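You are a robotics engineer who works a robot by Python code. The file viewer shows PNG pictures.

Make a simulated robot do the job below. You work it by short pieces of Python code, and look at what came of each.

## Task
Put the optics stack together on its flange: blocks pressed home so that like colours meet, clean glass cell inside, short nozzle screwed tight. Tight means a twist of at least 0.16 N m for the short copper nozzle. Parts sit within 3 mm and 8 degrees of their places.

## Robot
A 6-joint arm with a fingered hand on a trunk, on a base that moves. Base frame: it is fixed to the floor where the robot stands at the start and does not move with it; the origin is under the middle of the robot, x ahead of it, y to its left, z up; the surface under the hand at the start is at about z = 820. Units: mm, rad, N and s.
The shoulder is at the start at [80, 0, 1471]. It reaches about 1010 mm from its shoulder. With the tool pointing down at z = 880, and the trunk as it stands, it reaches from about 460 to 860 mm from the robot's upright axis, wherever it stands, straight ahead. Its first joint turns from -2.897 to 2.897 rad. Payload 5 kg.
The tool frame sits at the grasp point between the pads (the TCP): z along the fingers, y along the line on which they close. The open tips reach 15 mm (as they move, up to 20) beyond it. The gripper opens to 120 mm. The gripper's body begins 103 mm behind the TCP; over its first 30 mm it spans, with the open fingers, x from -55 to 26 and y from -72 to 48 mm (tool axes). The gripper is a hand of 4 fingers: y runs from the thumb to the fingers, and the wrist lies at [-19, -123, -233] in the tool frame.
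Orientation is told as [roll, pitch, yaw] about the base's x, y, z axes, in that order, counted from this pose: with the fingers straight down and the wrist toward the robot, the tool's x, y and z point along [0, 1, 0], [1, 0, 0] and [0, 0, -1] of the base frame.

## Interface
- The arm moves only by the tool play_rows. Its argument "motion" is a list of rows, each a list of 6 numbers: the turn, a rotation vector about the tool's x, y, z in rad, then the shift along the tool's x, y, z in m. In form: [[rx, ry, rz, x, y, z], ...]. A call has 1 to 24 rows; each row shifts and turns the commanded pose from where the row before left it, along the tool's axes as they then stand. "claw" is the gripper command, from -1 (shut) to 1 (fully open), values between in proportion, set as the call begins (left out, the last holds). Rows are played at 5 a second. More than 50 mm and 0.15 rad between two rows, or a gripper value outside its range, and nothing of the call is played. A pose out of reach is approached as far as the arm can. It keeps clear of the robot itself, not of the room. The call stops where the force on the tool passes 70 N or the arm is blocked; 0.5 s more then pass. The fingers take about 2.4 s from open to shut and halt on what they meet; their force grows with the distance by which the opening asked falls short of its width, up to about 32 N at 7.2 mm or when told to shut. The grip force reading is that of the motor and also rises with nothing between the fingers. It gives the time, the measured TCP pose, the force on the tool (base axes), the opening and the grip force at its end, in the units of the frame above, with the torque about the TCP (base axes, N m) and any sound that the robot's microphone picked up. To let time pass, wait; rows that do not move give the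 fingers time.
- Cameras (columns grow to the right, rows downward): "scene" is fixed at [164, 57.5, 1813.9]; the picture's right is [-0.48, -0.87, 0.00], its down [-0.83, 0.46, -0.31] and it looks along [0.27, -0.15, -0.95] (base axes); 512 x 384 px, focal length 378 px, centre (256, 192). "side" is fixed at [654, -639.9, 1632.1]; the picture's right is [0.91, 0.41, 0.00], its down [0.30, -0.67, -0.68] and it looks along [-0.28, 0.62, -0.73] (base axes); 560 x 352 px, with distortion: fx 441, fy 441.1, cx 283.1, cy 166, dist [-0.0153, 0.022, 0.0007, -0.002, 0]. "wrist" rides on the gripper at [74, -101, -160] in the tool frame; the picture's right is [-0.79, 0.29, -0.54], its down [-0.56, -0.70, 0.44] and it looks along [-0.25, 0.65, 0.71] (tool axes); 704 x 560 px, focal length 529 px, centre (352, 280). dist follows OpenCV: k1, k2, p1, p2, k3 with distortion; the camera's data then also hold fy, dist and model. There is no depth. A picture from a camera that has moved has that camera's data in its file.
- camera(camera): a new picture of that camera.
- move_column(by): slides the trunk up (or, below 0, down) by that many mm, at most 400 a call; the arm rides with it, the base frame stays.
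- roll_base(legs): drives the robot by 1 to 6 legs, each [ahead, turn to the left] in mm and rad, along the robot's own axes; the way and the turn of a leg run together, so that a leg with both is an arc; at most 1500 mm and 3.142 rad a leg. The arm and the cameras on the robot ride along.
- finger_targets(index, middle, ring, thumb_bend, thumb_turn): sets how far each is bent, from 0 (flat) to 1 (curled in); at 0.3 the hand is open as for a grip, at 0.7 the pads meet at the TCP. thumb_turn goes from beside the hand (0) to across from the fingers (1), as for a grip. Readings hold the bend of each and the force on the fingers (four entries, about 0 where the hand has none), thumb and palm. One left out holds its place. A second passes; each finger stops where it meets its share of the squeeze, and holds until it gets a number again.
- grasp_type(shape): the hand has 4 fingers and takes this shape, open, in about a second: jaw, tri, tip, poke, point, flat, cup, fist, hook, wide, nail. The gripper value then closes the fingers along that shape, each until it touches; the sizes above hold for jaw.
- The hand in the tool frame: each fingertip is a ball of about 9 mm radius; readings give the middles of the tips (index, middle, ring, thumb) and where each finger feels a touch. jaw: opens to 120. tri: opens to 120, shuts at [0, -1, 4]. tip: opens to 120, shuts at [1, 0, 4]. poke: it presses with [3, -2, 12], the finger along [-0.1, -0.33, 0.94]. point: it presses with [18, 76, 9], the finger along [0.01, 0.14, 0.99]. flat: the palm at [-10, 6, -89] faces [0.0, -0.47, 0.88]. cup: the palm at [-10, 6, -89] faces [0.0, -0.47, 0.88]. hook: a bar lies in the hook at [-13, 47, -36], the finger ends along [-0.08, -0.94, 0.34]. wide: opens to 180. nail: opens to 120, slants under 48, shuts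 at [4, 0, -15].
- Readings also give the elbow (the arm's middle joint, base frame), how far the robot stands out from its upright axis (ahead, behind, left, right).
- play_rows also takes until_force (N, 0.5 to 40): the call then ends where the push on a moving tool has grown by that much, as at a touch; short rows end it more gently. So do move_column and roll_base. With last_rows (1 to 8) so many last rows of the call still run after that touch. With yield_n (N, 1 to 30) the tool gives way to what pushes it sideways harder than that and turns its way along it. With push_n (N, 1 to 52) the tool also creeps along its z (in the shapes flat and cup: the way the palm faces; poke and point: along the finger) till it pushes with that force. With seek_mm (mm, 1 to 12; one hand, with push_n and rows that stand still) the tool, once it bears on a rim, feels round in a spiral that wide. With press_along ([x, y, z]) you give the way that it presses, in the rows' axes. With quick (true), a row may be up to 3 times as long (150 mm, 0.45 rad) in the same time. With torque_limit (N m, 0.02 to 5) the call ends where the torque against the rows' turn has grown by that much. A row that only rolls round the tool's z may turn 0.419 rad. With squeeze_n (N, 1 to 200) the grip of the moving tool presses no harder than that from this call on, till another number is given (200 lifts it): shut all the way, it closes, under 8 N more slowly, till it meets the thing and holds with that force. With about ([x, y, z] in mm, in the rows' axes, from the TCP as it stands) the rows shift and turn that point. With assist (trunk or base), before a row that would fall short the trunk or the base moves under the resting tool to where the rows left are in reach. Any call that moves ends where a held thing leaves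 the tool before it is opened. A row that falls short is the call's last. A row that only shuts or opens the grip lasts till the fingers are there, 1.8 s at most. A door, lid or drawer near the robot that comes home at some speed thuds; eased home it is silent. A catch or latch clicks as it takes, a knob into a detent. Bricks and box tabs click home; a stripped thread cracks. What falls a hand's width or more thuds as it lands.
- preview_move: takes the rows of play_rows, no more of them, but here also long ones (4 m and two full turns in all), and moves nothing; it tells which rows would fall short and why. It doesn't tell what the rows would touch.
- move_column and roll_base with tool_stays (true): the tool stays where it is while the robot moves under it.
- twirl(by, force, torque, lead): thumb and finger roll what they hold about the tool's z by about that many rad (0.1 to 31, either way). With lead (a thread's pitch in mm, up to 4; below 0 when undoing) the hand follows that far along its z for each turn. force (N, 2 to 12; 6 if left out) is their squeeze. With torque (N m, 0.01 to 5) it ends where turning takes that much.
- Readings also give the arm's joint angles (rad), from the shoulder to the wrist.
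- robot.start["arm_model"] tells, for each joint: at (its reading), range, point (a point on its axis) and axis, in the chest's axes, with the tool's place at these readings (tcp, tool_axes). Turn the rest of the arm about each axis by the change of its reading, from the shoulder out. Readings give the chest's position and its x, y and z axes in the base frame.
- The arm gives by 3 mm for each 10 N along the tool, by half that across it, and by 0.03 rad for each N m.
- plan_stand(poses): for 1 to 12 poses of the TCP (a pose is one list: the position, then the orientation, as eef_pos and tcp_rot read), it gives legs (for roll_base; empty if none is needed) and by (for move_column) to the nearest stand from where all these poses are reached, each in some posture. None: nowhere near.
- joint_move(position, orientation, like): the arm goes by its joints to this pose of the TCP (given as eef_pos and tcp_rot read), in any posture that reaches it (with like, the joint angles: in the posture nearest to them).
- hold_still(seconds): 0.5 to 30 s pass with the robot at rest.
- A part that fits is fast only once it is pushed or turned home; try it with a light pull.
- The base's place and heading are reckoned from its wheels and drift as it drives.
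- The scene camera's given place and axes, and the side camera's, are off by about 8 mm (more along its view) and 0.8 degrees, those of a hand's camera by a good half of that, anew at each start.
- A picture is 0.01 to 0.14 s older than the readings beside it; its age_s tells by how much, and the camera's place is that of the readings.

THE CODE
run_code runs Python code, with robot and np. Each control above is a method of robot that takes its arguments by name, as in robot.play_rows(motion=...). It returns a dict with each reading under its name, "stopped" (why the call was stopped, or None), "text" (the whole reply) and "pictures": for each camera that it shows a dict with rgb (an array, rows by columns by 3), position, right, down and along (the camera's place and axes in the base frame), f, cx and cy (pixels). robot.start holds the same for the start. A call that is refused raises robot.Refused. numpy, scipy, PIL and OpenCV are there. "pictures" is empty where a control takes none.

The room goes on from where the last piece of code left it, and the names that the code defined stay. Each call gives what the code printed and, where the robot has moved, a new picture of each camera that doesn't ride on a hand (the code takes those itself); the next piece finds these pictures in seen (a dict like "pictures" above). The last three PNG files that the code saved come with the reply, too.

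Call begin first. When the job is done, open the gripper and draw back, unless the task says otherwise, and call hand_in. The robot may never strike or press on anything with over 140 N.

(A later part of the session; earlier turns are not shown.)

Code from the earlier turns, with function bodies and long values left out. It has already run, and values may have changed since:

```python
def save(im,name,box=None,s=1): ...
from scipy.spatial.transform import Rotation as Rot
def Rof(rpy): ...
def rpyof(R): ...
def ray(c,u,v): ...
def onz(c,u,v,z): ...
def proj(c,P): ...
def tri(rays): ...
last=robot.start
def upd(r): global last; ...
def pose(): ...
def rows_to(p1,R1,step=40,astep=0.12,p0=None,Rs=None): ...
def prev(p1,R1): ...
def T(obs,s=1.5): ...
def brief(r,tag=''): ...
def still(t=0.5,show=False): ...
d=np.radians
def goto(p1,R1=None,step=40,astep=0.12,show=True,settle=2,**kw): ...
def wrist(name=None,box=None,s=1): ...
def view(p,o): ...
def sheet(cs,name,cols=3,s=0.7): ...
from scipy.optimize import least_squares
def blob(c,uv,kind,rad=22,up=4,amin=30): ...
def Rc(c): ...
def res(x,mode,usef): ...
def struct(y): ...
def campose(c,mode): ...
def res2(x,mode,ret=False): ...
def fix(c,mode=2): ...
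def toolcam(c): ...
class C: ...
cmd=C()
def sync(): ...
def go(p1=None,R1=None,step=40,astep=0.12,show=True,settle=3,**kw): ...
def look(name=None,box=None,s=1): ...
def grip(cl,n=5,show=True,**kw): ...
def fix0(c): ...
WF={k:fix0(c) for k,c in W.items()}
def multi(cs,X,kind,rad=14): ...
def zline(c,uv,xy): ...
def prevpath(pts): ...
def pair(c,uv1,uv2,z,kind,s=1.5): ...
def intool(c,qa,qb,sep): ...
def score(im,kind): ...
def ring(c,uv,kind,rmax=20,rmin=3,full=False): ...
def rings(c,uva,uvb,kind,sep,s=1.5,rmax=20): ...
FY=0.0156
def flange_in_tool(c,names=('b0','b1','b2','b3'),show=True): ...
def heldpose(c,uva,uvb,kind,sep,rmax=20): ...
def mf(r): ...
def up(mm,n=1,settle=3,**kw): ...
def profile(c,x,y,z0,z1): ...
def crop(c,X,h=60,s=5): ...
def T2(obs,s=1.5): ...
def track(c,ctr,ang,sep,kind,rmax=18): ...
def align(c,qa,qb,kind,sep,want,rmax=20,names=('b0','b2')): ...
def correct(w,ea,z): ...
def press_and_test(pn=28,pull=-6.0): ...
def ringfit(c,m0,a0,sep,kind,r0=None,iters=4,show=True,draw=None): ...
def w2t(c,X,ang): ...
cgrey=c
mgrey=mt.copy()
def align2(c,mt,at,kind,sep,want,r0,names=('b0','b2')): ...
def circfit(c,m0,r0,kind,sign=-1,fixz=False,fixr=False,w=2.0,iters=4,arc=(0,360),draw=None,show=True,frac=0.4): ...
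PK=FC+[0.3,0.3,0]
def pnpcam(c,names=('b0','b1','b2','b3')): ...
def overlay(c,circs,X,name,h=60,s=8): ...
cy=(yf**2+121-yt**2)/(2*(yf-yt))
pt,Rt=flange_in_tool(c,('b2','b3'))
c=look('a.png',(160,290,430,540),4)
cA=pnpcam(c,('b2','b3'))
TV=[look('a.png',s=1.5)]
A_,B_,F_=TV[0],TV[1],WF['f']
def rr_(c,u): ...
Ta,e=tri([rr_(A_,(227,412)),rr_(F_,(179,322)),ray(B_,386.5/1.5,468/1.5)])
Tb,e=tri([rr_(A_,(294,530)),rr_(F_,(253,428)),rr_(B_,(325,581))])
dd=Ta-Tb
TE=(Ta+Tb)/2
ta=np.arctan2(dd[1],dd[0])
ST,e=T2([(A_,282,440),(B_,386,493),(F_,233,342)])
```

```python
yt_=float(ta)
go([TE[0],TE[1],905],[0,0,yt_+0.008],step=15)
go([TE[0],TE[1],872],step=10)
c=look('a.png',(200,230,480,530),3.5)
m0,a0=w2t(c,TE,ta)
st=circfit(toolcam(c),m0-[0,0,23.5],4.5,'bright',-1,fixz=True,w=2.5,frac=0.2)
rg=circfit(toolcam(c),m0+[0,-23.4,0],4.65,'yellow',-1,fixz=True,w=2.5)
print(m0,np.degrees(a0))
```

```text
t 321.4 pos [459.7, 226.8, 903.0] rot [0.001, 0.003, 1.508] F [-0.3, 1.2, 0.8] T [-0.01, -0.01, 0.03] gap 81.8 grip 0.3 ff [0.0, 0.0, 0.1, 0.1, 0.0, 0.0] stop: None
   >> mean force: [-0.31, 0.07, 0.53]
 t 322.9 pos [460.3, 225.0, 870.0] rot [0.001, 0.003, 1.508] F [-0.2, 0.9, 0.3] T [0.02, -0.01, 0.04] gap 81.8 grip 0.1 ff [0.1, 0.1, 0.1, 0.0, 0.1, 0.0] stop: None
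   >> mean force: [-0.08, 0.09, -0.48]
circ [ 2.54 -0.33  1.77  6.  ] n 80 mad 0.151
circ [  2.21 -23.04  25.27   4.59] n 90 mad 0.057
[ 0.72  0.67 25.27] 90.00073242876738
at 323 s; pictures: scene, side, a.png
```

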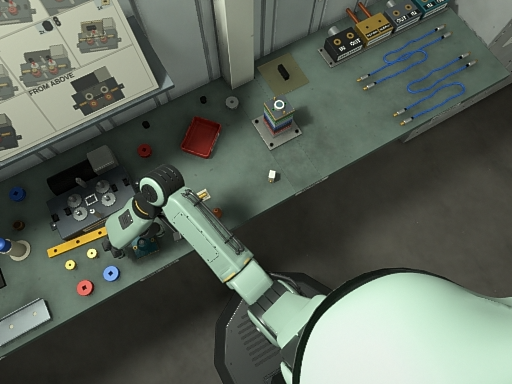

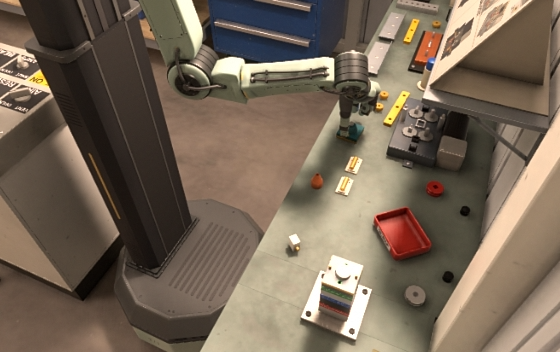

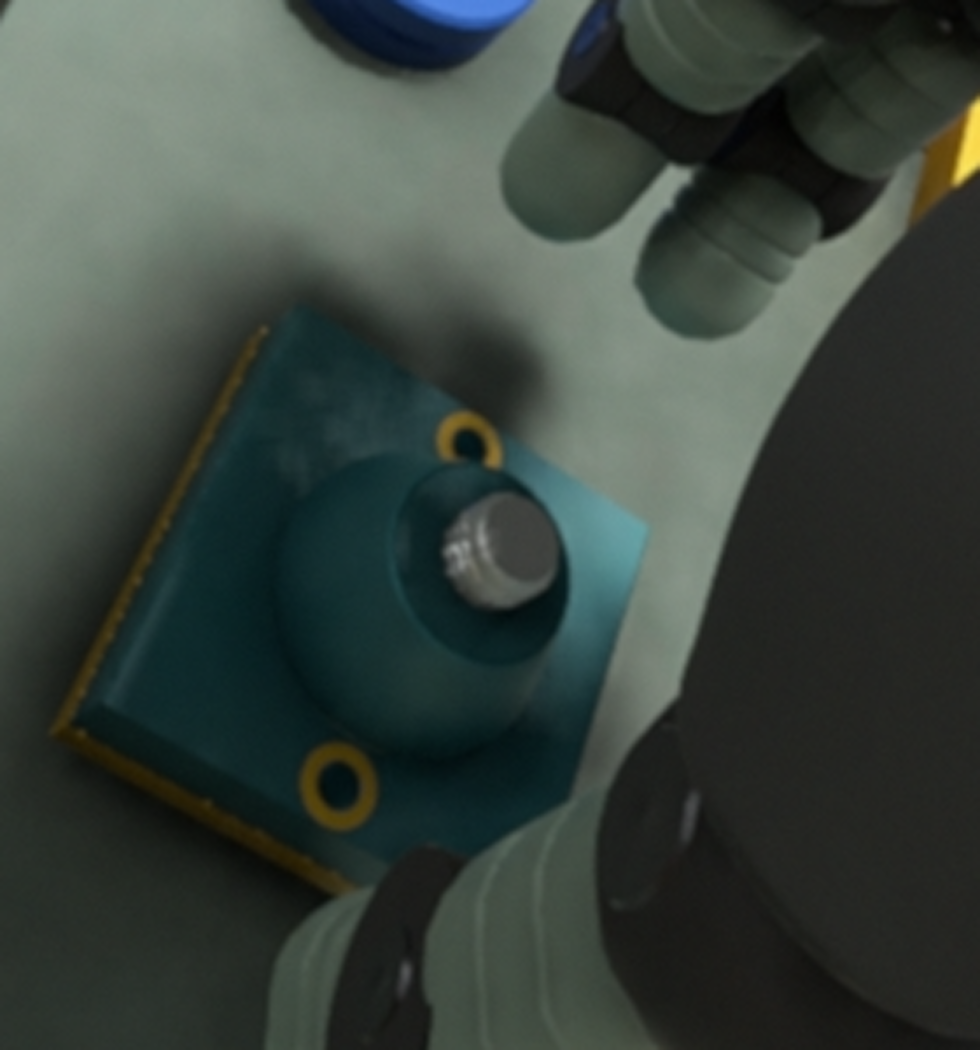

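```python
mt,at,_=ringfit(c,m0+[1.5,0,0],a0,46.8,'yellow',r0=4.65)
t=toolcam(c)
print('teal bottom',zline(t,(200+52/3.5,230+733/3.5),mt+[28.9,-28.9,0])[2]-mt[2],'grey bottom',zline(toolcam(cgrey),(316/1.5,660/1.5),mgrey+[28.9,-28.9,0])[2]-mgrey[2])
p=cmd.p+cmd.R@np.array([mt[0]-0.3,mt[1]-0.7,mt[2]+3.5]);print(p)
go(p,step=7,until_force=4)
c=look('a.png',(200,230,480,530),3.5)
mt,at,_=ringfit(c,np.array([0.3,0.7,-3.5]),a0,46.8,'yellow',r0=4.65)
```

```text
ringfit [ 1.6   1.06 26.94] 89.97 r 4.65 n 42 60 mad 0.042
teal bottom 12.692365286928798 grey bottom 20.700924064766614
[457.32 225.97 841.56]
 t 325.4 pos [458.2, 227.3, 837.9] rot [0.001, 0.003, 1.508] F [0.2, -0.4, -0.5] T [0.01, -0.03, -0.01] gap 81.8 grip 0.0 ff [0.1, 0.0, 0.1, 0.1, 0.1, 0.2] stop: None
   >> mean force: [-0.03, 0.17, 0.24]
ringfit [ 0.2   0.03 -2.75] 89.93 r 4.65 n 27 60 mad 0.04
at 326 s; pictures: scene, side, a.png
```

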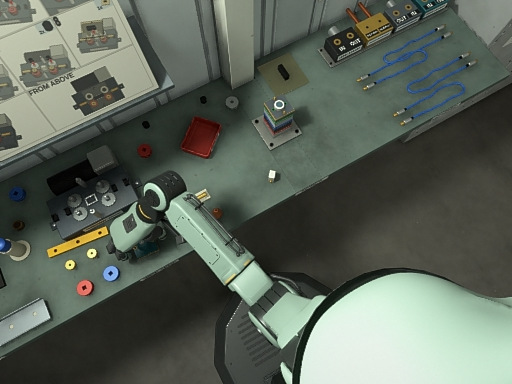

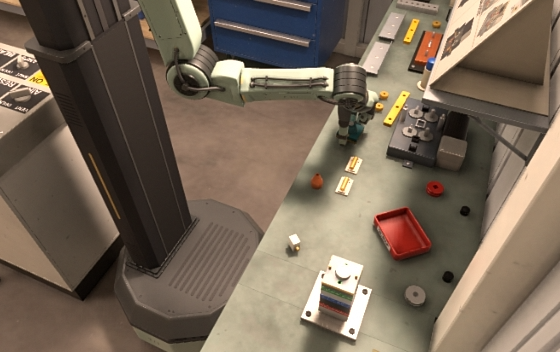

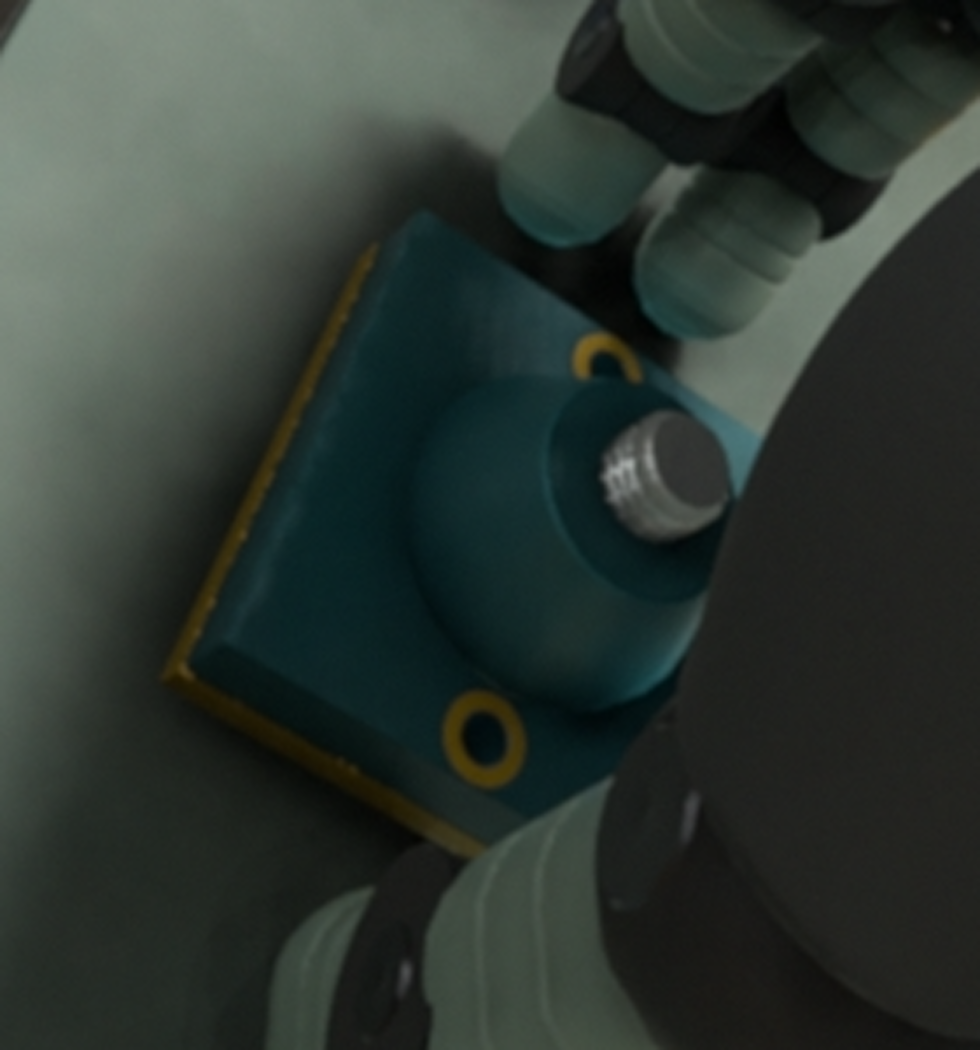

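```python
go(cmd.p+[0,0,0.7],step=2,show=False)
grip(0.0,n=3,show=False); r=grip(-1,n=6,squeeze_n=20)
go(cmd.p+[0,0,50],step=8)
c=look('a.png',s=1.5); mt,at,_=ringfit(c,mt+[0,0.8,0.5],at,46.8,'yellow',r0=4.65,draw='b.png')
save(robot.start['pictures']['side'],'c.png',(325,110,375,150),20)
```

```text
t 330.5 pos [458.8, 228.4, 839.3] rot [0.001, 0.003, 1.508] F [-0.1, -0.3, -1.1] T [0.01, 0.02, 0.01] gap 51.3 grip 19.4 ff [9.8, 9.1, 0.0, 0.0, 18.8, 0.0] stop: None
   >> mean force: [0.12, 0.15, 0.09] | touch: [[10.9, 28.4, 4.7], [-11.3, 28.7, 5.3], -, [0.0, -29.1, 4.6]]
   tips [[10.8, 35.0, 4.9], [-11.0, 35.3, 5.3], [-33.3, -5.9, -77.9], [-0.4, -36.6, 3.2]]
 t 332.6 pos [458.0, 227.8, 890.6] rot [0.001, 0.003, 1.508] F [0.5, 0.5, -2.1] T [0.0, 0.01, 0.01] gap 51.1 grip 19.9 ff [9.6, 9.1, 0.0, 0.0, 18.6, 0.0] stop: None
   >> mean force: [-0.01, -0.09, -1.39] | touch: [[11.4, 29.4, 4.5], [-10.3, 29.2, 4.9], -, [-0.4, -28.8, 4.5]]
ringfit [ 0.7  -1.85 -2.9 ] 90.27 r 4.65 n 30 28 mad 0.045
at 333 s; pictures: scene, side, a.png, b.png, c.png
```

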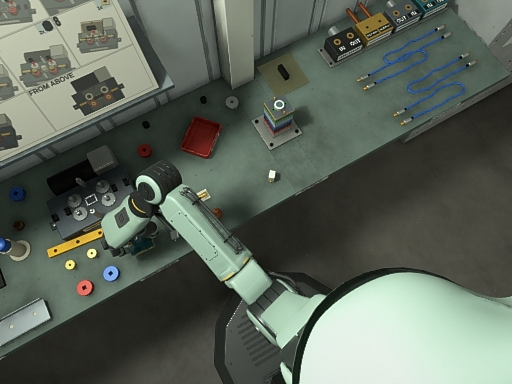

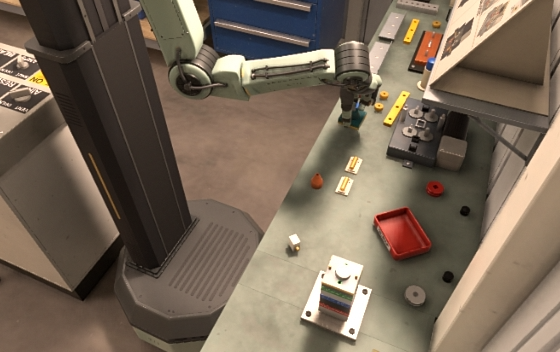

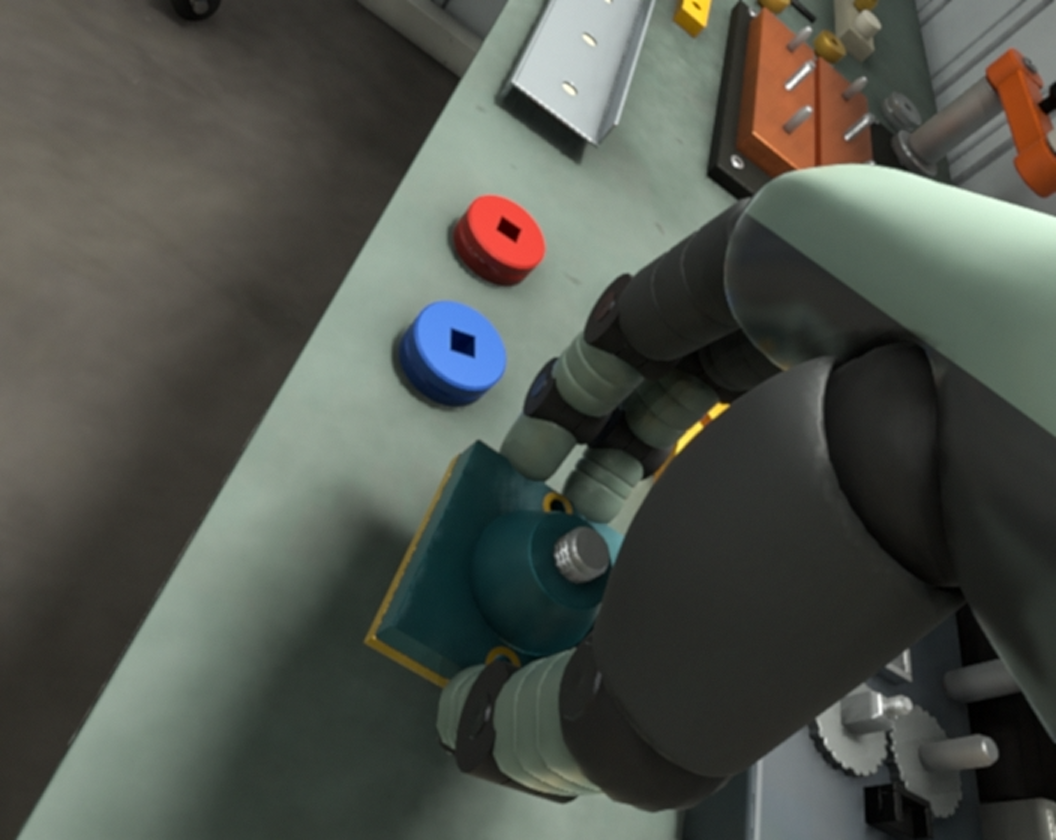

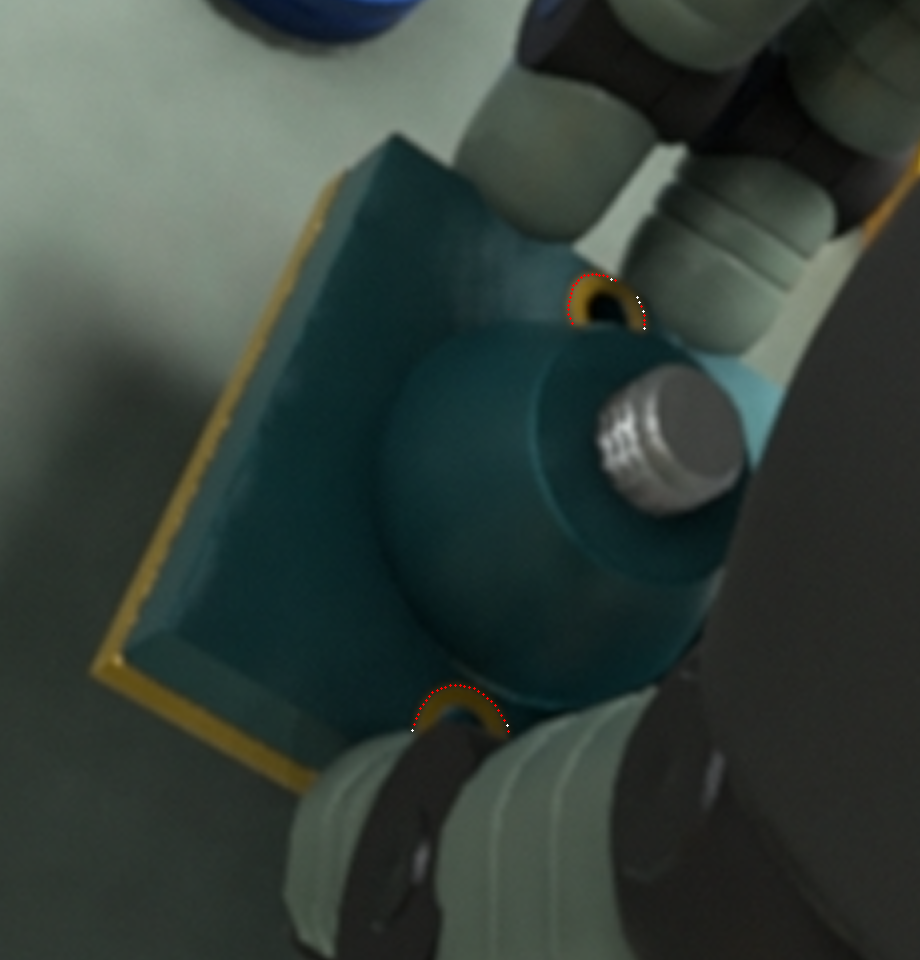

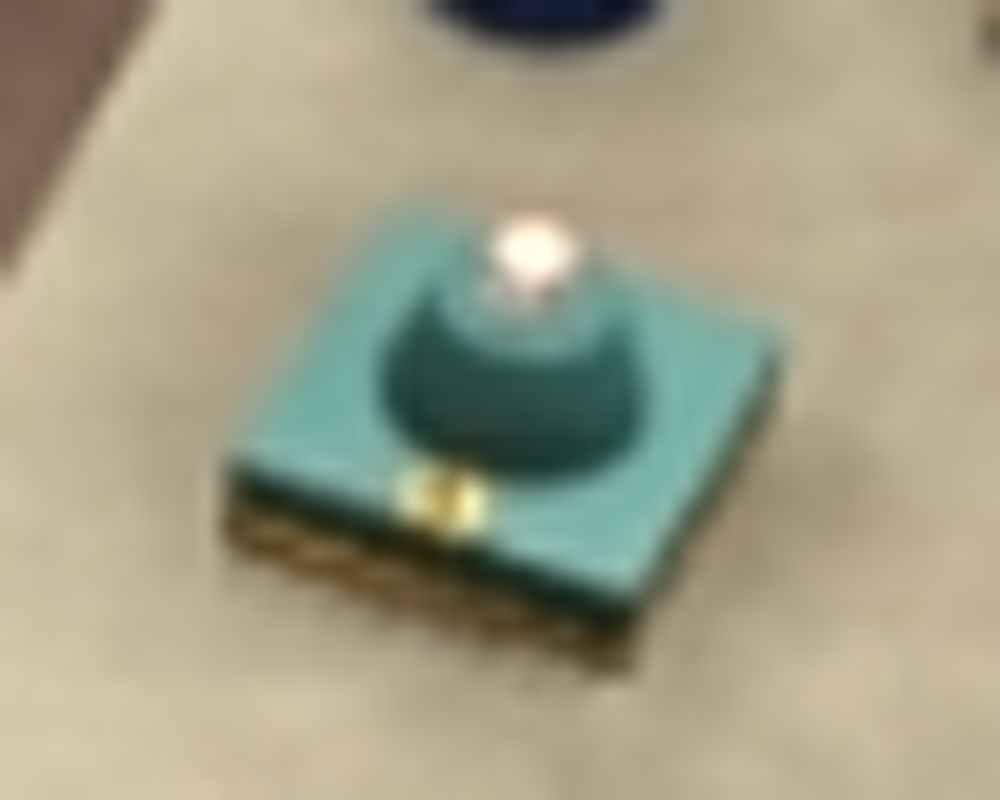

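```python
tg=toolcam(cgrey)
pb=[onz(tg,(880+u)/4,(1040+v)/4,mgrey[2]) for u,v in [(486,366),(333,772)]];print(pb,np.linalg.norm(pb[0]-pb[1]))
for h in (8,9,10):
    pt_=[onz(tg,(880+u)/4,(1040+v)/4,mgrey[2]-h) for u,v in [(525,340),(375,750)]];print(h,(pt_[0]+pt_[1])/2-mgrey,np.linalg.norm(pt_[0]-pt_[1]))
cg=[onz(tg,(880+u)/4,(1040+v)/4,mgrey[2]) for u,v in [(277,194),(693,468),(47,668)]];print(np.linalg.norm(cg[0]-cg[1]),np.linalg.norm(cg[0]-cg[2]))
for sep in (47.5,48,48.5):
    ringfit(c,mt,at,sep,'yellow',r0=4.65*sep/46.8)
```

```text
[array([ 1.32, 26.01, 22.04]), array([  1.27, -22.66,  22.04])] 48.67099057639531
8 [-0.67  0.83 -8.  ] 48.30374419385327
9 [-0.27  0.24 -9.  ] 48.02820808088728
10 [  0.14  -0.35 -10.  ] 47.752671967921295
57.68509852626262 57.578880348946015
ringfit [-0.41 -0.31 -0.44] 90.25 r 4.719551282051283 n 30 28 mad 0.043
ringfit [-1.15  0.75  1.23] 90.24 r 4.76923076923077 n 30 28 mad 0.043
ringfit [-1.93  1.83  2.95] 90.24 r 4.818910256410256 n 30 28 mad 0.042
at 333 s; pictures: none, as the robot has not moved
```

```python
mt,at,_=ringfit(c,mt,at,48.0,'yellow',r0=4.77)
go([480,160,940],[0,0,1.0],step=25,astep=0.1,settle=0)
go([510,0,1000],[0,0,0.3],step=25,astep=0.1,settle=0)
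Rp=Rof([0,0,FY+float(at)-np.pi/2]);p=PK-Rp@mt
go([p[0],p[1],1000],Rp,step=25)
go([p[0],p[1],982],Rp,step=6)
c=look('a.png',(80,230,480,560),2.8); w,ea=align2(c,mt,at,'yellow',48.0,FY,4.77)
```

```text
ringfit [-1.15  0.73  1.21] 90.25 r 4.77 n 31 28 mad 0.042
 t 334.7 pos [482.0, 160.5, 939.5] rot [0.005, 0.0, 0.994] F [0.3, -0.5, -1.1] T [0.0, 0.0, 0.02] gap 51.0 grip 20.1 ff [9.6, 9.1, 0.0, 0.0, 18.5, 0.1] stop: None
   >> touch: [[10.7, 29.3, 5.3], [-11.5, 28.9, 5.0], -, [0.0, -29.1, 4.2]]
 t 336.7 pos [510.0, 0.4, 997.3] rot [0.002, 0.004, 0.289] F [0.8, -0.3, -2.2] T [-0.02, -0.01, 0.0] gap 50.8 grip 20.4 ff [9.5, 8.8, 0.0, 0.1, 18.0, 0.0] stop: None
   >> touch: [[11.1, 28.5, 5.1], [-10.8, 28.8, 5.0], -, [-0.2, -29.6, 5.6]]
 t 339.5 pos [590.8, -251.8, 998.4] rot [-0.006, 0.006, 0.017] F [0.5, -0.4, -2.3] T [0.01, -0.01, 0.02] gap 50.9 grip 20.2 ff [9.3, 8.8, 0.0, 0.1, 17.5, 0.1] stop: None
   >> mean force: [0.01, -0.34, -1.89] | touch: [[11.3, 29.1, 4.7], [-10.7, 29.0, 4.8], -, [0.8, -27.9, 5.0]]
 t 341.0 pos [589.9, -252.0, 979.5] rot [-0.006, 0.006, 0.017] F [1.5, 0.4, -0.5] T [0.01, 0.03, 0.02] gap 41.6 grip 19.6 ff [8.7, 7.9, 0.0, 0.0, 16.0, 0.0] stop: None
   >> mean force: [1.45, -0.05, -1.12] | touch: [[11.0, 24.2, 6.0], [-11.6, 23.7, 5.9], -, [-0.7, -22.3, 4.1]] | heard: pop
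ringfit [  5.77 -28.53 -71.77] -5.14 r 4.77 n 36 0 mad 0.294
bolts ['b0', 'b2'] corr [ 1.07  0.07 -0.55  0.07 -0.36 -0.26] res [-0.  -0.1  0.   0.1] TCP [ 591.11 -251.51  979.39] rpy [-5.61  5.69 17.43]
held top centre [ 562.89 -245.83 1051.29] err xy [-29.12   6.79] err ang deg -84.76
at 342 s; pictures: scene, side, a.png
```

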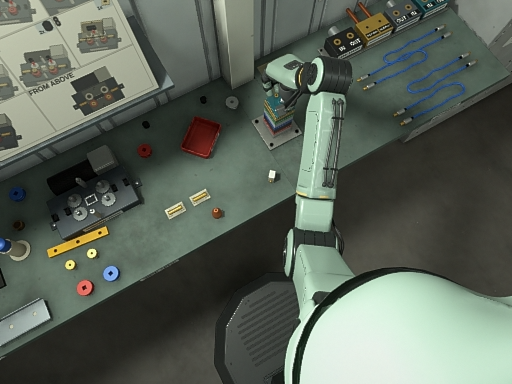

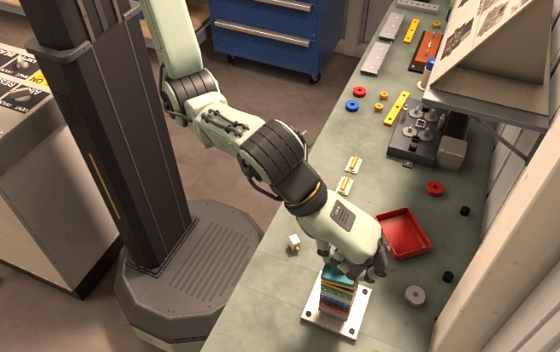

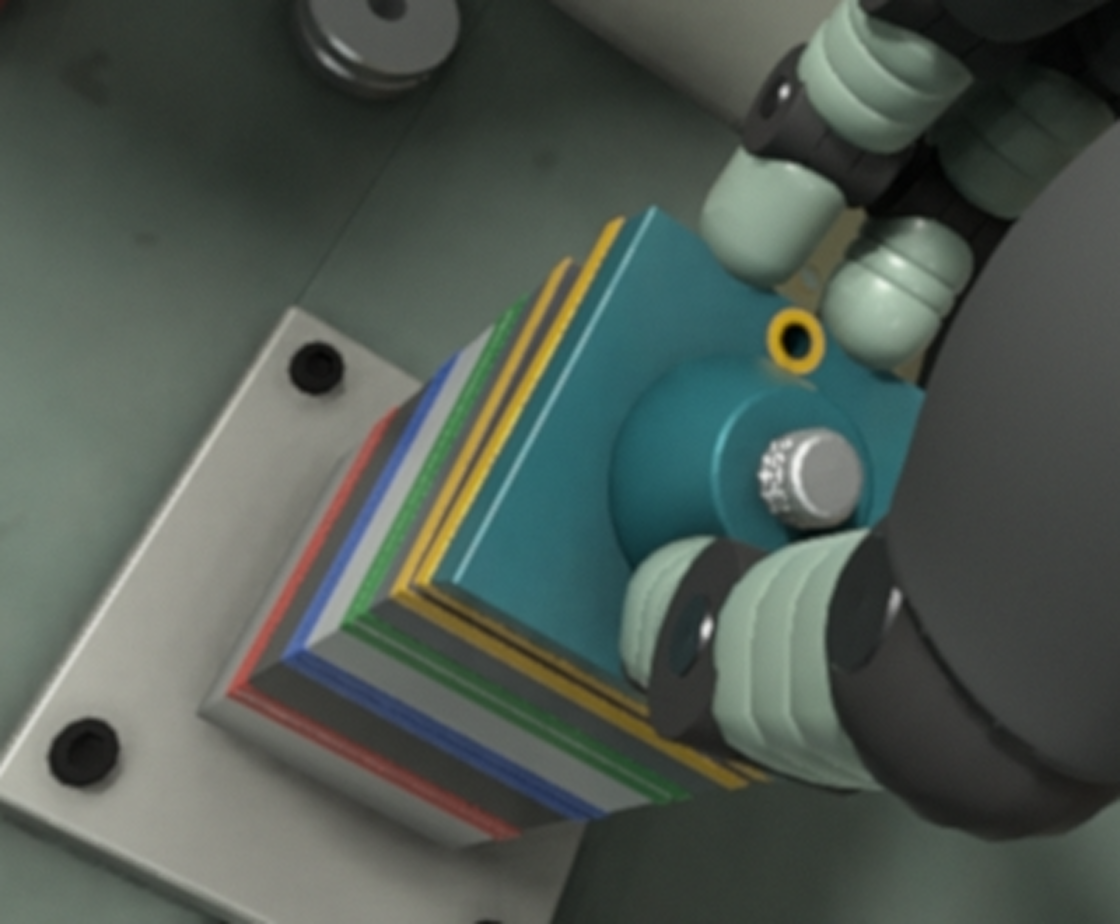

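```python
r=still(0.6,True); print(r['fingertips'])
c=look('a.png',(180,260,480,540),3.6)
save(seen['side'],'b.png',(295,240,385,345),10)
```

```text
still t 342.1 pos [589.8, -252.0, 979.6] rot [-0.006, 0.006, 0.017] F [2.5, 0.7, 0.4] T [0.02, 0.02, 0.05] gap 41.1 grip 20.3 ff [8.7, 7.9, 0.1, 0.0, 16.0, 0.0] stop: None
   >> mean force: [1.82, -0.01, 0.25] | touch: [[11.0, 24.3, 5.2], [-12.0, 24.6, 6.4], -, [-0.4, -21.0, 3.8]]
[[11.8, 30.7, 3.1], [-12.8, 30.2, 3.9], [-34.5, -5.4, -78.5], [0.2, -27.9, 2.7]]
at 343 s; pictures: scene, side, a.png, b.png
```

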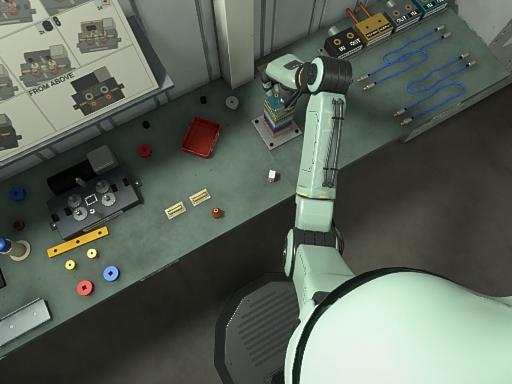

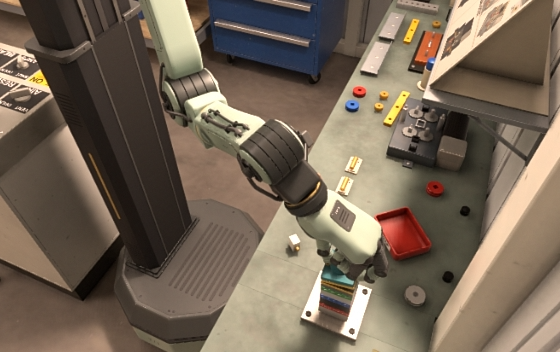

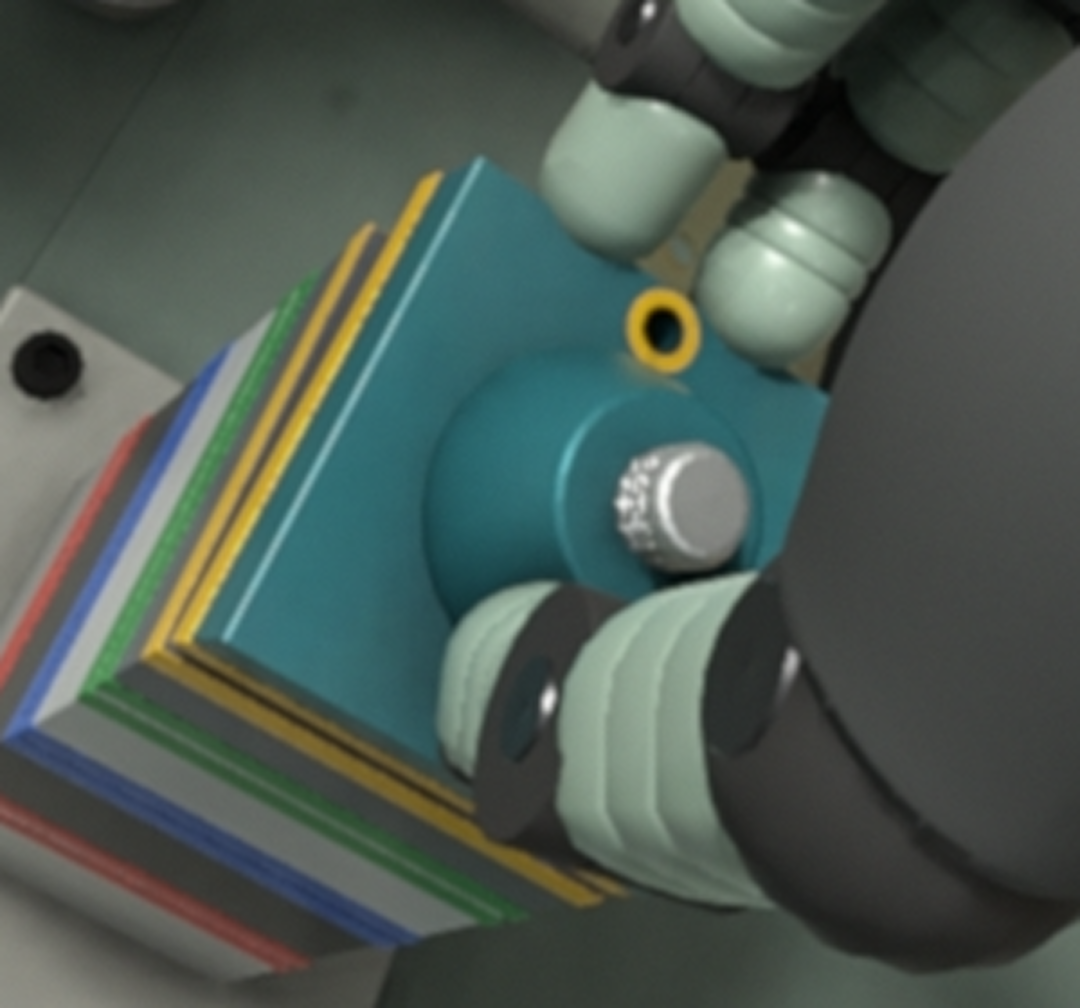

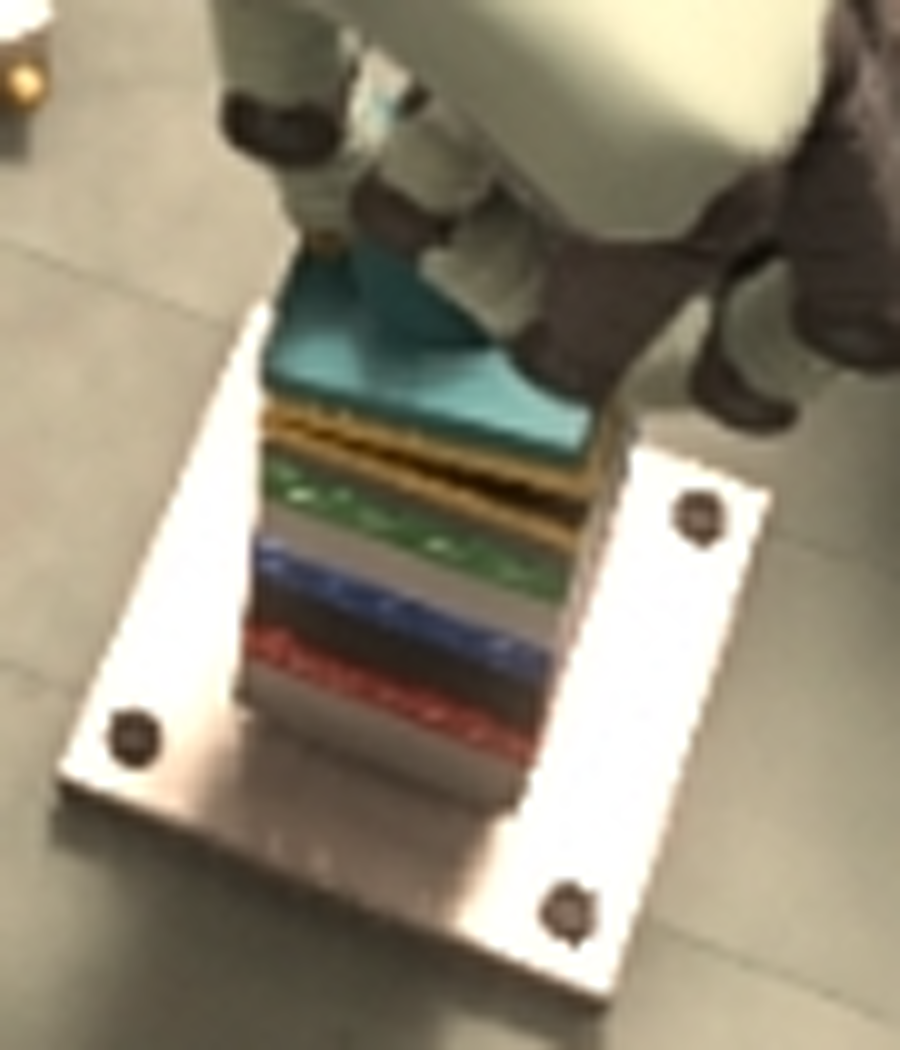

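```python
cc=pnpcam(c,('b0','b2'))
# cap frame: x along holes (base +x), z up, origin on the plate's top
mod=np.array([[28.6,28.6,0],[-28.6,28.6,0],[24,0,0],[0,0,24.0],[-28.9,28.9,-14],[28.9,28.9,-14]])
px=np.array([(482,158),(225,640),(663,330),(705,503),(175,642),(428,174)])/3.6+[180,260]
def f(x): return (proj(cc,x[:3]+Rot.from_rotvec(x[3:]).apply(mod))-px).ravel()
s=least_squares(f,np.r_[PK[:2],968,0,-0.2,0]);print(s.x[:3]-np.r_[PK[:2],0],np.degrees(s.x[3:]),s.fun.round(1))
for q in ([24,0,-14],[-24,0,-14],[-28.6,0,-14]): print(s.x[:3]+Rot.from_rotvec(s.x[3:]).apply(q)-np.r_[PK[:2],946.3])
```

```text
bolts ['b0', 'b2'] corr [ 1.12  0.07 -0.55  0.07 -0.4  -0.39] res [-0.  -0.1  0.   0.1] TCP [ 591.09 -251.53  979.39] rpy [-5.58  5.72 17.28]
[ -5.69  -0.1  971.28] [  3.87 -11.66   1.52] [ 0.2 -0.9  0.4 -0.2  0.4 -0.3 -0.3  0.4 -0.2 -0.  -0.5  1. ]
[20.62  1.35 16.17]
[-26.37   0.41   6.44]
[-30.88   0.32   5.5 ]
at 343 s; pictures: none, as the robot has not moved
```

```python
r=grip(0.3,n=6)
c=look('a.png',(180,260,480,540),3.6)
save(robot.camera(camera='side')['pictures']['side'],'b.png',(295,240,385,345),10)
```

```text
t 345.4 pos [591.5, -250.7, 979.0] rot [-0.006, 0.006, 0.017] F [0.0, 0.4, 0.0] T [-0.02, -0.01, 0.02] gap 75.6 grip 0.0 ff [0.0, 0.1, 0.1, 0.1, 0.1, 0.0] stop: None
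   >> mean force: [0.57, 0.01, -0.17]
   tips [[11.2, 47.7, 4.7], [-10.8, 47.8, 3.9], [-32.3, -8.0, -65.8], [0.7, -49.0, 3.4]]
at 346 s; pictures: scene, side, a.png, b.png
```

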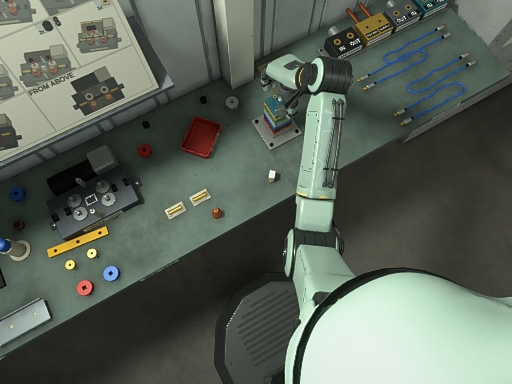

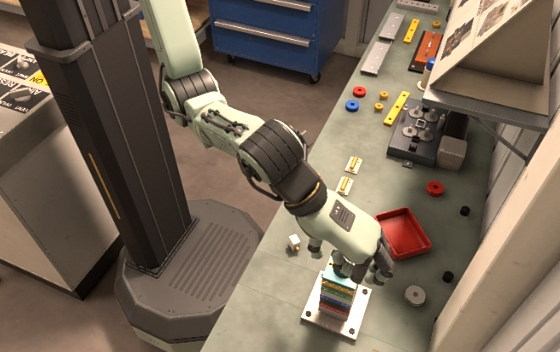

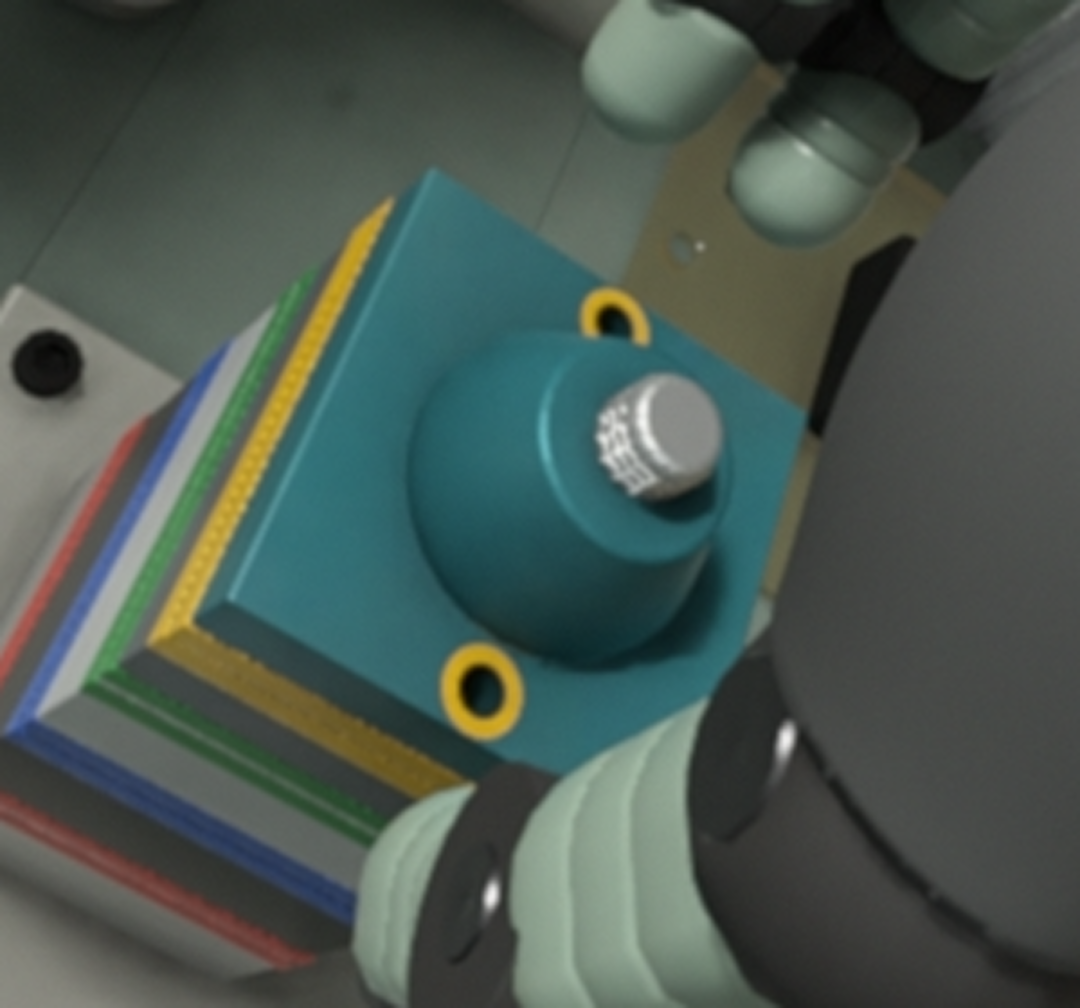

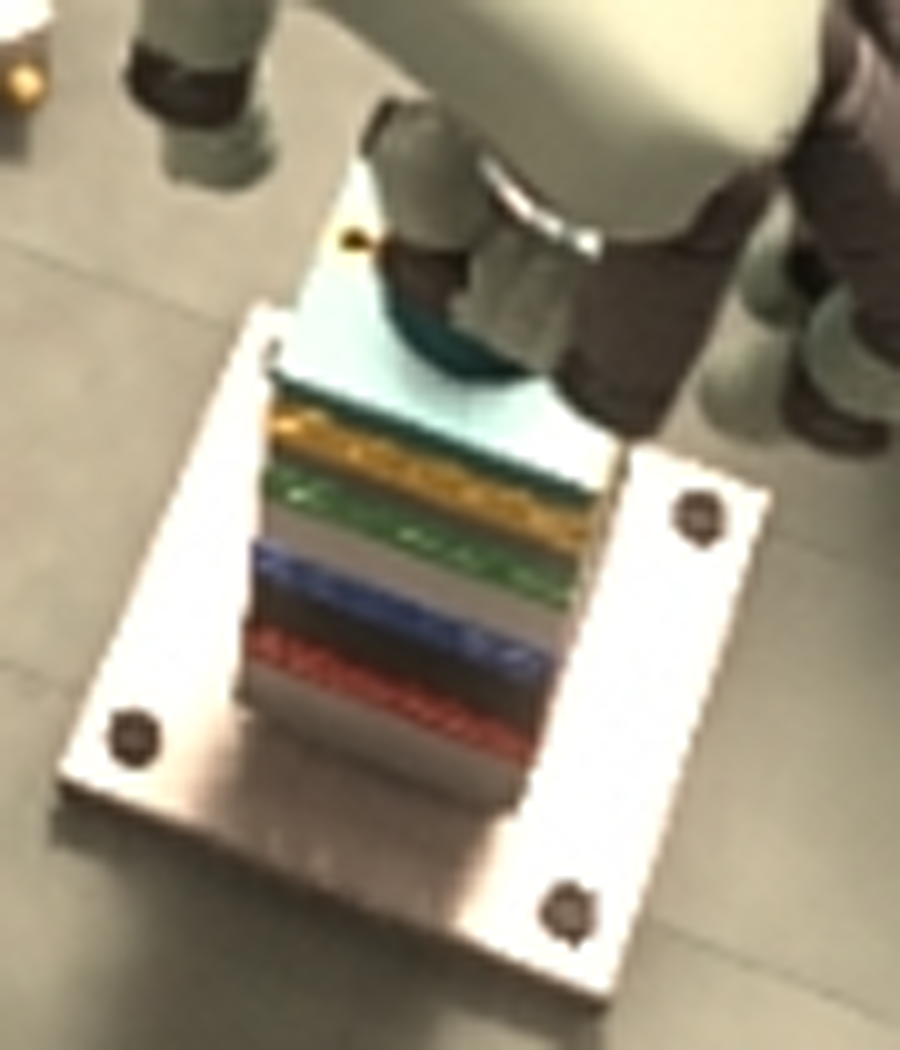

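```python
sync()
go(cmd.p+[0,0,35],step=8)
phi=float(d(60))
RA=Rot.from_rotvec([0,-phi,0]).as_matrix()@Rof([0,0,-np.pi/2]); RA=Rot.from_rotvec([0,0,FY]).as_matrix()@RA
RB=Rot.from_rotvec([0,0,FY]).as_matrix()@Rot.from_rotvec([phi,0,0]).as_matrix()@Rof([0,0,0])
print(RA,RB)
def prevR(pts):
    p,R=cmd.p,cmd.R;rows=[]
    for p1,R1 in pts:
        if np.shape(R1)==(3,): R1=Rof(R1)
        rows+=rows_to(p1,R1,100,0.3,p,R);p,R=np.array(p1,float),R1
    return len(rows),robot.preview_move(motion=rows)['text'].split('\n')[0]
GP=np.array([PK[0],PK[1],881.0])
print('A',prevR([([500,-252,1010],[0,0,-0.8]),([510,-252,960],RA),(GP-RA[:,2]*80,RA),(GP,RA),(GP-[0,0,10],RA)]))
print('B',prevR([([580,-360,1010],[0,0,0]),([592,-350,960],RB),(GP-RB[:,2]*80,RB),(GP,RB),(GP-[0,0,10],RB)]))
```

```text
t 348.1 pos [591.4, -251.1, 1015.5] rot [-0.006, 0.006, 0.017] F [1.0, 0.4, -0.3] T [-0.02, 0.0, 0.02] gap 75.6 grip 0.0 ff [0.0, 0.0, 0.0, 0.0, 0.1, 0.1] stop: None
   >> mean force: [0.18, -0.21, 0.31]
[[ 0.5   0.02  0.87]
 [ 0.01 -1.    0.01]
 [ 0.87  0.   -0.5 ]] [[-0.01  1.   -0.01]
 [ 0.5   0.02  0.87]
 [ 0.87  0.   -0.5 ]]
A (11, "would fall short: row 8, 9 (row 8: the arm would meet the robot's body; short by 6.0 mm and 0.157 rad; another posture of the arm reaches the last pose; with assist the robot looks for a place from which the rows are in reach)")
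B (9, 'would fall short: row 6, 7, 8, 9 (row 6: the arm is stretched; short by 12.0 mm and 0.244 rad; the last pose is in reach with the trunk moved by -200.0 mm; with assist the robot looks for a place from which the rows are in reach)')
at 348 s; pictures: scene, side
```

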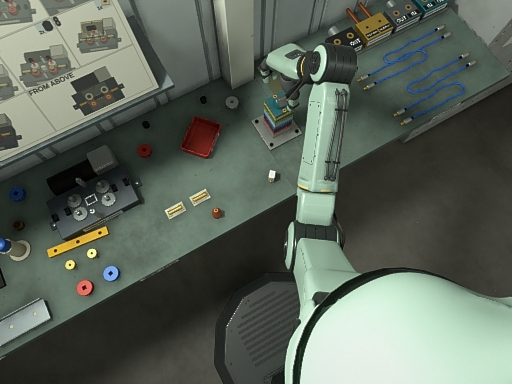

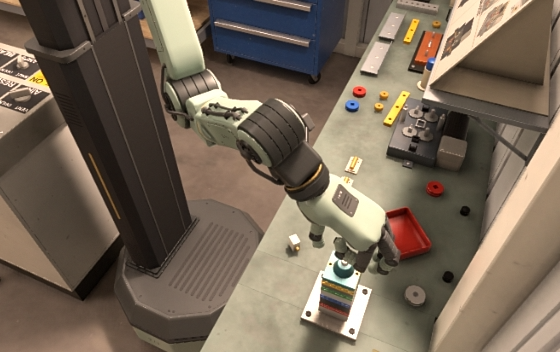

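```python
AM=robot.start['arm_model'];q0=np.array(AM['at']);PT=np.array(AM['point']);AX=np.array(AM['axis']);RNG=np.array(AM['range']);JI=[0,1,3,4,5,6]
def fk(q,chest=None):
    R=np.eye(3);t=np.zeros(3);pts=[]
    for i in JI:
        pts.append(R@PT[i]+t)
        Ri=Rot.from_rotvec(AX[i]/np.linalg.norm(AX[i])*(q[i]-q0[i])).as_matrix()
        t=t+R@(PT[i]-Ri@PT[i]);R=R@Ri
    ch=np.array(last['chest position']) if chest is None else chest
    return R@np.array(AM['tcp'])+t+ch,R@np.array(AM['tool_axes']).T,np.array(pts)+ch
def ik(p,R,q,chest=None):
    def f(x):
        qq=np.array(q,float);qq[JI]=x;pp,RR,_=fk(qq,chest)
        return np.r_[pp-p,200*Rot.from_matrix(RR@R.T).as_rotvec()]
    s=least_squares(f,np.array(q)[JI]);qq=np.array(q,float);qq[JI]=s.x;return qq,np.abs(s.fun).max()
print(fk(last['joint angles'])[0],last['eef_pos'])
def trace(pts,chest=None):
    q=np.array(last['joint angles']);p,R=cmd.p,cmd.R
    for p1,R1 in pts:
        if np.shape(R1)==(3,): R1=Rof(R1)
        rv=Rot.from_matrix(R.T@R1).as_rotvec();p1=np.array(p1,float)
        for k in np.linspace(0,1,5)[1:]: q,e=ik(p+(p1-p)*k,R@Rot.from_rotvec(rv*k).as_matrix(),q,chest)
        print(p1,q,round(e,1),'elbow',fk(q,chest)[2][2].round(0),'wrist',fk(q,chest)[2][4].round(0));p,R=p1,R1
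def RAf(ph): return Rot.from_rotvec([0,0,FY]).as_matrix()@Rot.from_rotvec([0,-float(d(ph)),0]).as_matrix()@Rof([0,0,-np.pi/2])
for ph in (50,60):
    RA=RAf(ph);pts=[([540,-252,1030],[0,0,-0.8]),([545,-252,1020],RA),([545,-252,930],RA),([575,-252,890],RA),(GP,RA),(GP-[0,0,10],RA)]
    trace(pts);print(prevR(pts))
```

```text
[ 591.1  -253.11 1015.62] [591.4, -251.1, 1015.5]
[ 540. -252. 1030.] [ 0.45  0.19  0.    2.07 -0.21 -1.64  0.27] 0.0 elbow [ 182.  -51. 1078.] wrist [ 440. -177. 1263.]
[ 545. -252. 1020.] [ 0.45 -0.16  0.    2.12 -0.33 -0.97  1.46] 0.0 elbow [  55.   11. 1063.] wrist [ 352. -132. 1155.]
[ 545. -252.  930.] [ 0.45 -0.19  0.    1.88 -0.41 -0.72  1.59] 0.0 elbow [  44.   16. 1064.] wrist [ 352. -132. 1065.]
[ 575. -252.  890.] [ 0.41 -0.12  0.    1.69 -0.52 -0.64  1.72] 0.0 elbow [  70.    3. 1062.] wrist [ 382. -132. 1025.]
[ 592.3  -252.32  881.  ] [ 0.39 -0.08  0.    1.63 -0.56 -0.62  1.77] 0.0 elbow [  86.   -4. 1062.] wrist [ 399. -132. 1016.]
[ 592.3  -252.32  871.  ] [ 0.39 -0.07  0.    1.59 -0.59 -0.6   1.8 ] 0.0 elbow [  87.   -4. 1062.] wrist [ 399. -132. 1006.]
(11, 'every row is in reach')
[ 540. -252. 1030.] [ 0.45  0.19  0.    2.07 -0.21 -1.64  0.27] 0.0 elbow [ 182.  -51. 1078.] wrist [ 440. -177. 1263.]
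[ 545. -252. 1020.] [ 0.48 -0.23  0.    2.07 -0.31 -0.72  1.56] 0.0 elbow [  32.   24. 1066.] wrist [ 332. -132. 1120.]
[ 545. -252.  930.] [ 0.48 -0.23  0.    1.81 -0.46 -0.47  1.74] 0.0 elbow [  30.   25. 1066.] wrist [ 332. -132. 1030.]
[ 575. -252.  890.] [ 0.44 -0.15  0.    1.62 -0.66 -0.4   1.97] 0.0 elbow [  59.    9. 1063.] wrist [ 362. -132.  990.]
[ 592.3  -252.32  881.  ] [ 0.41 -0.11  0.    1.55 -0.74 -0.39  2.05] 0.0 elbow [  75.    1. 1062.] wrist [ 379. -133.  981.]
[ 592.3  -252.32  871.  ] [ 0.41 -0.1   0.    1.51 -0.79 -0.37  2.11] 0.0 elbow [  77.   -0. 1062.] wrist [ 379. -133.  971.]
(12, 'every row is in reach')
at 348 s; pictures: scene, side
```

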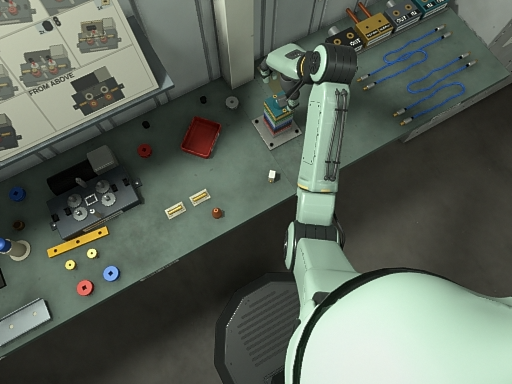

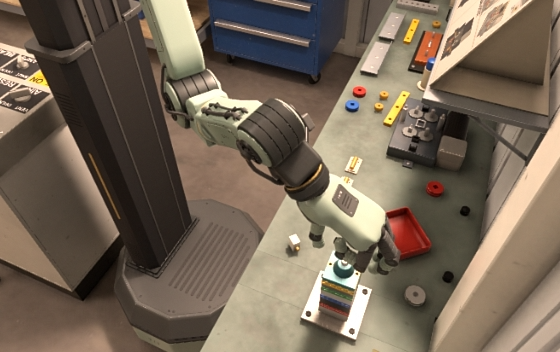

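```python
RA=RAf(55)
grip(0.45,n=3,show=False)
go([540,-252,1035],[0,0,-0.8],step=20,astep=0.1,settle=0)
go([540,-252,1025],RA,step=20,astep=0.1)
go([545,-252,925],step=12,until_force=3)
c=look('a.png',s=1.5)
```

```text
t 351.6 pos [540.2, -253.4, 1037.1] rot [0.01, -0.002, -0.8] F [0.3, 0.3, 0.5] T [0.0, 0.03, -0.03] gap 83.7 grip 0.0 ff [0.1, 0.0, 0.0, 0.1, 0.0, 0.1] stop: None
 t 354.8 pos [538.3, -252.0, 1025.5] rot [0.962, 0.004, -1.556] F [-0.7, -0.4, -0.3] T [0.01, 0.02, 0.03] gap 83.7 grip 0.1 ff [0.1, 0.0, 0.1, 0.0, 0.0, 0.0] stop: None
   >> mean force: [-0.24, 0.24, 0.43]
 t 359.5 pos [544.9, -251.7, 925.6] rot [0.962, 0.004, -1.556] F [-0.2, 0.3, 0.3] T [0.02, 0.01, -0.01] gap 83.7 grip 0.0 ff [0.1, 0.0, 0.0, 0.0, 0.0, 0.1] stop: None
   >> mean force: [0.0, -0.05, -0.15]
at 360 s; pictures: scene, side, a.png
```

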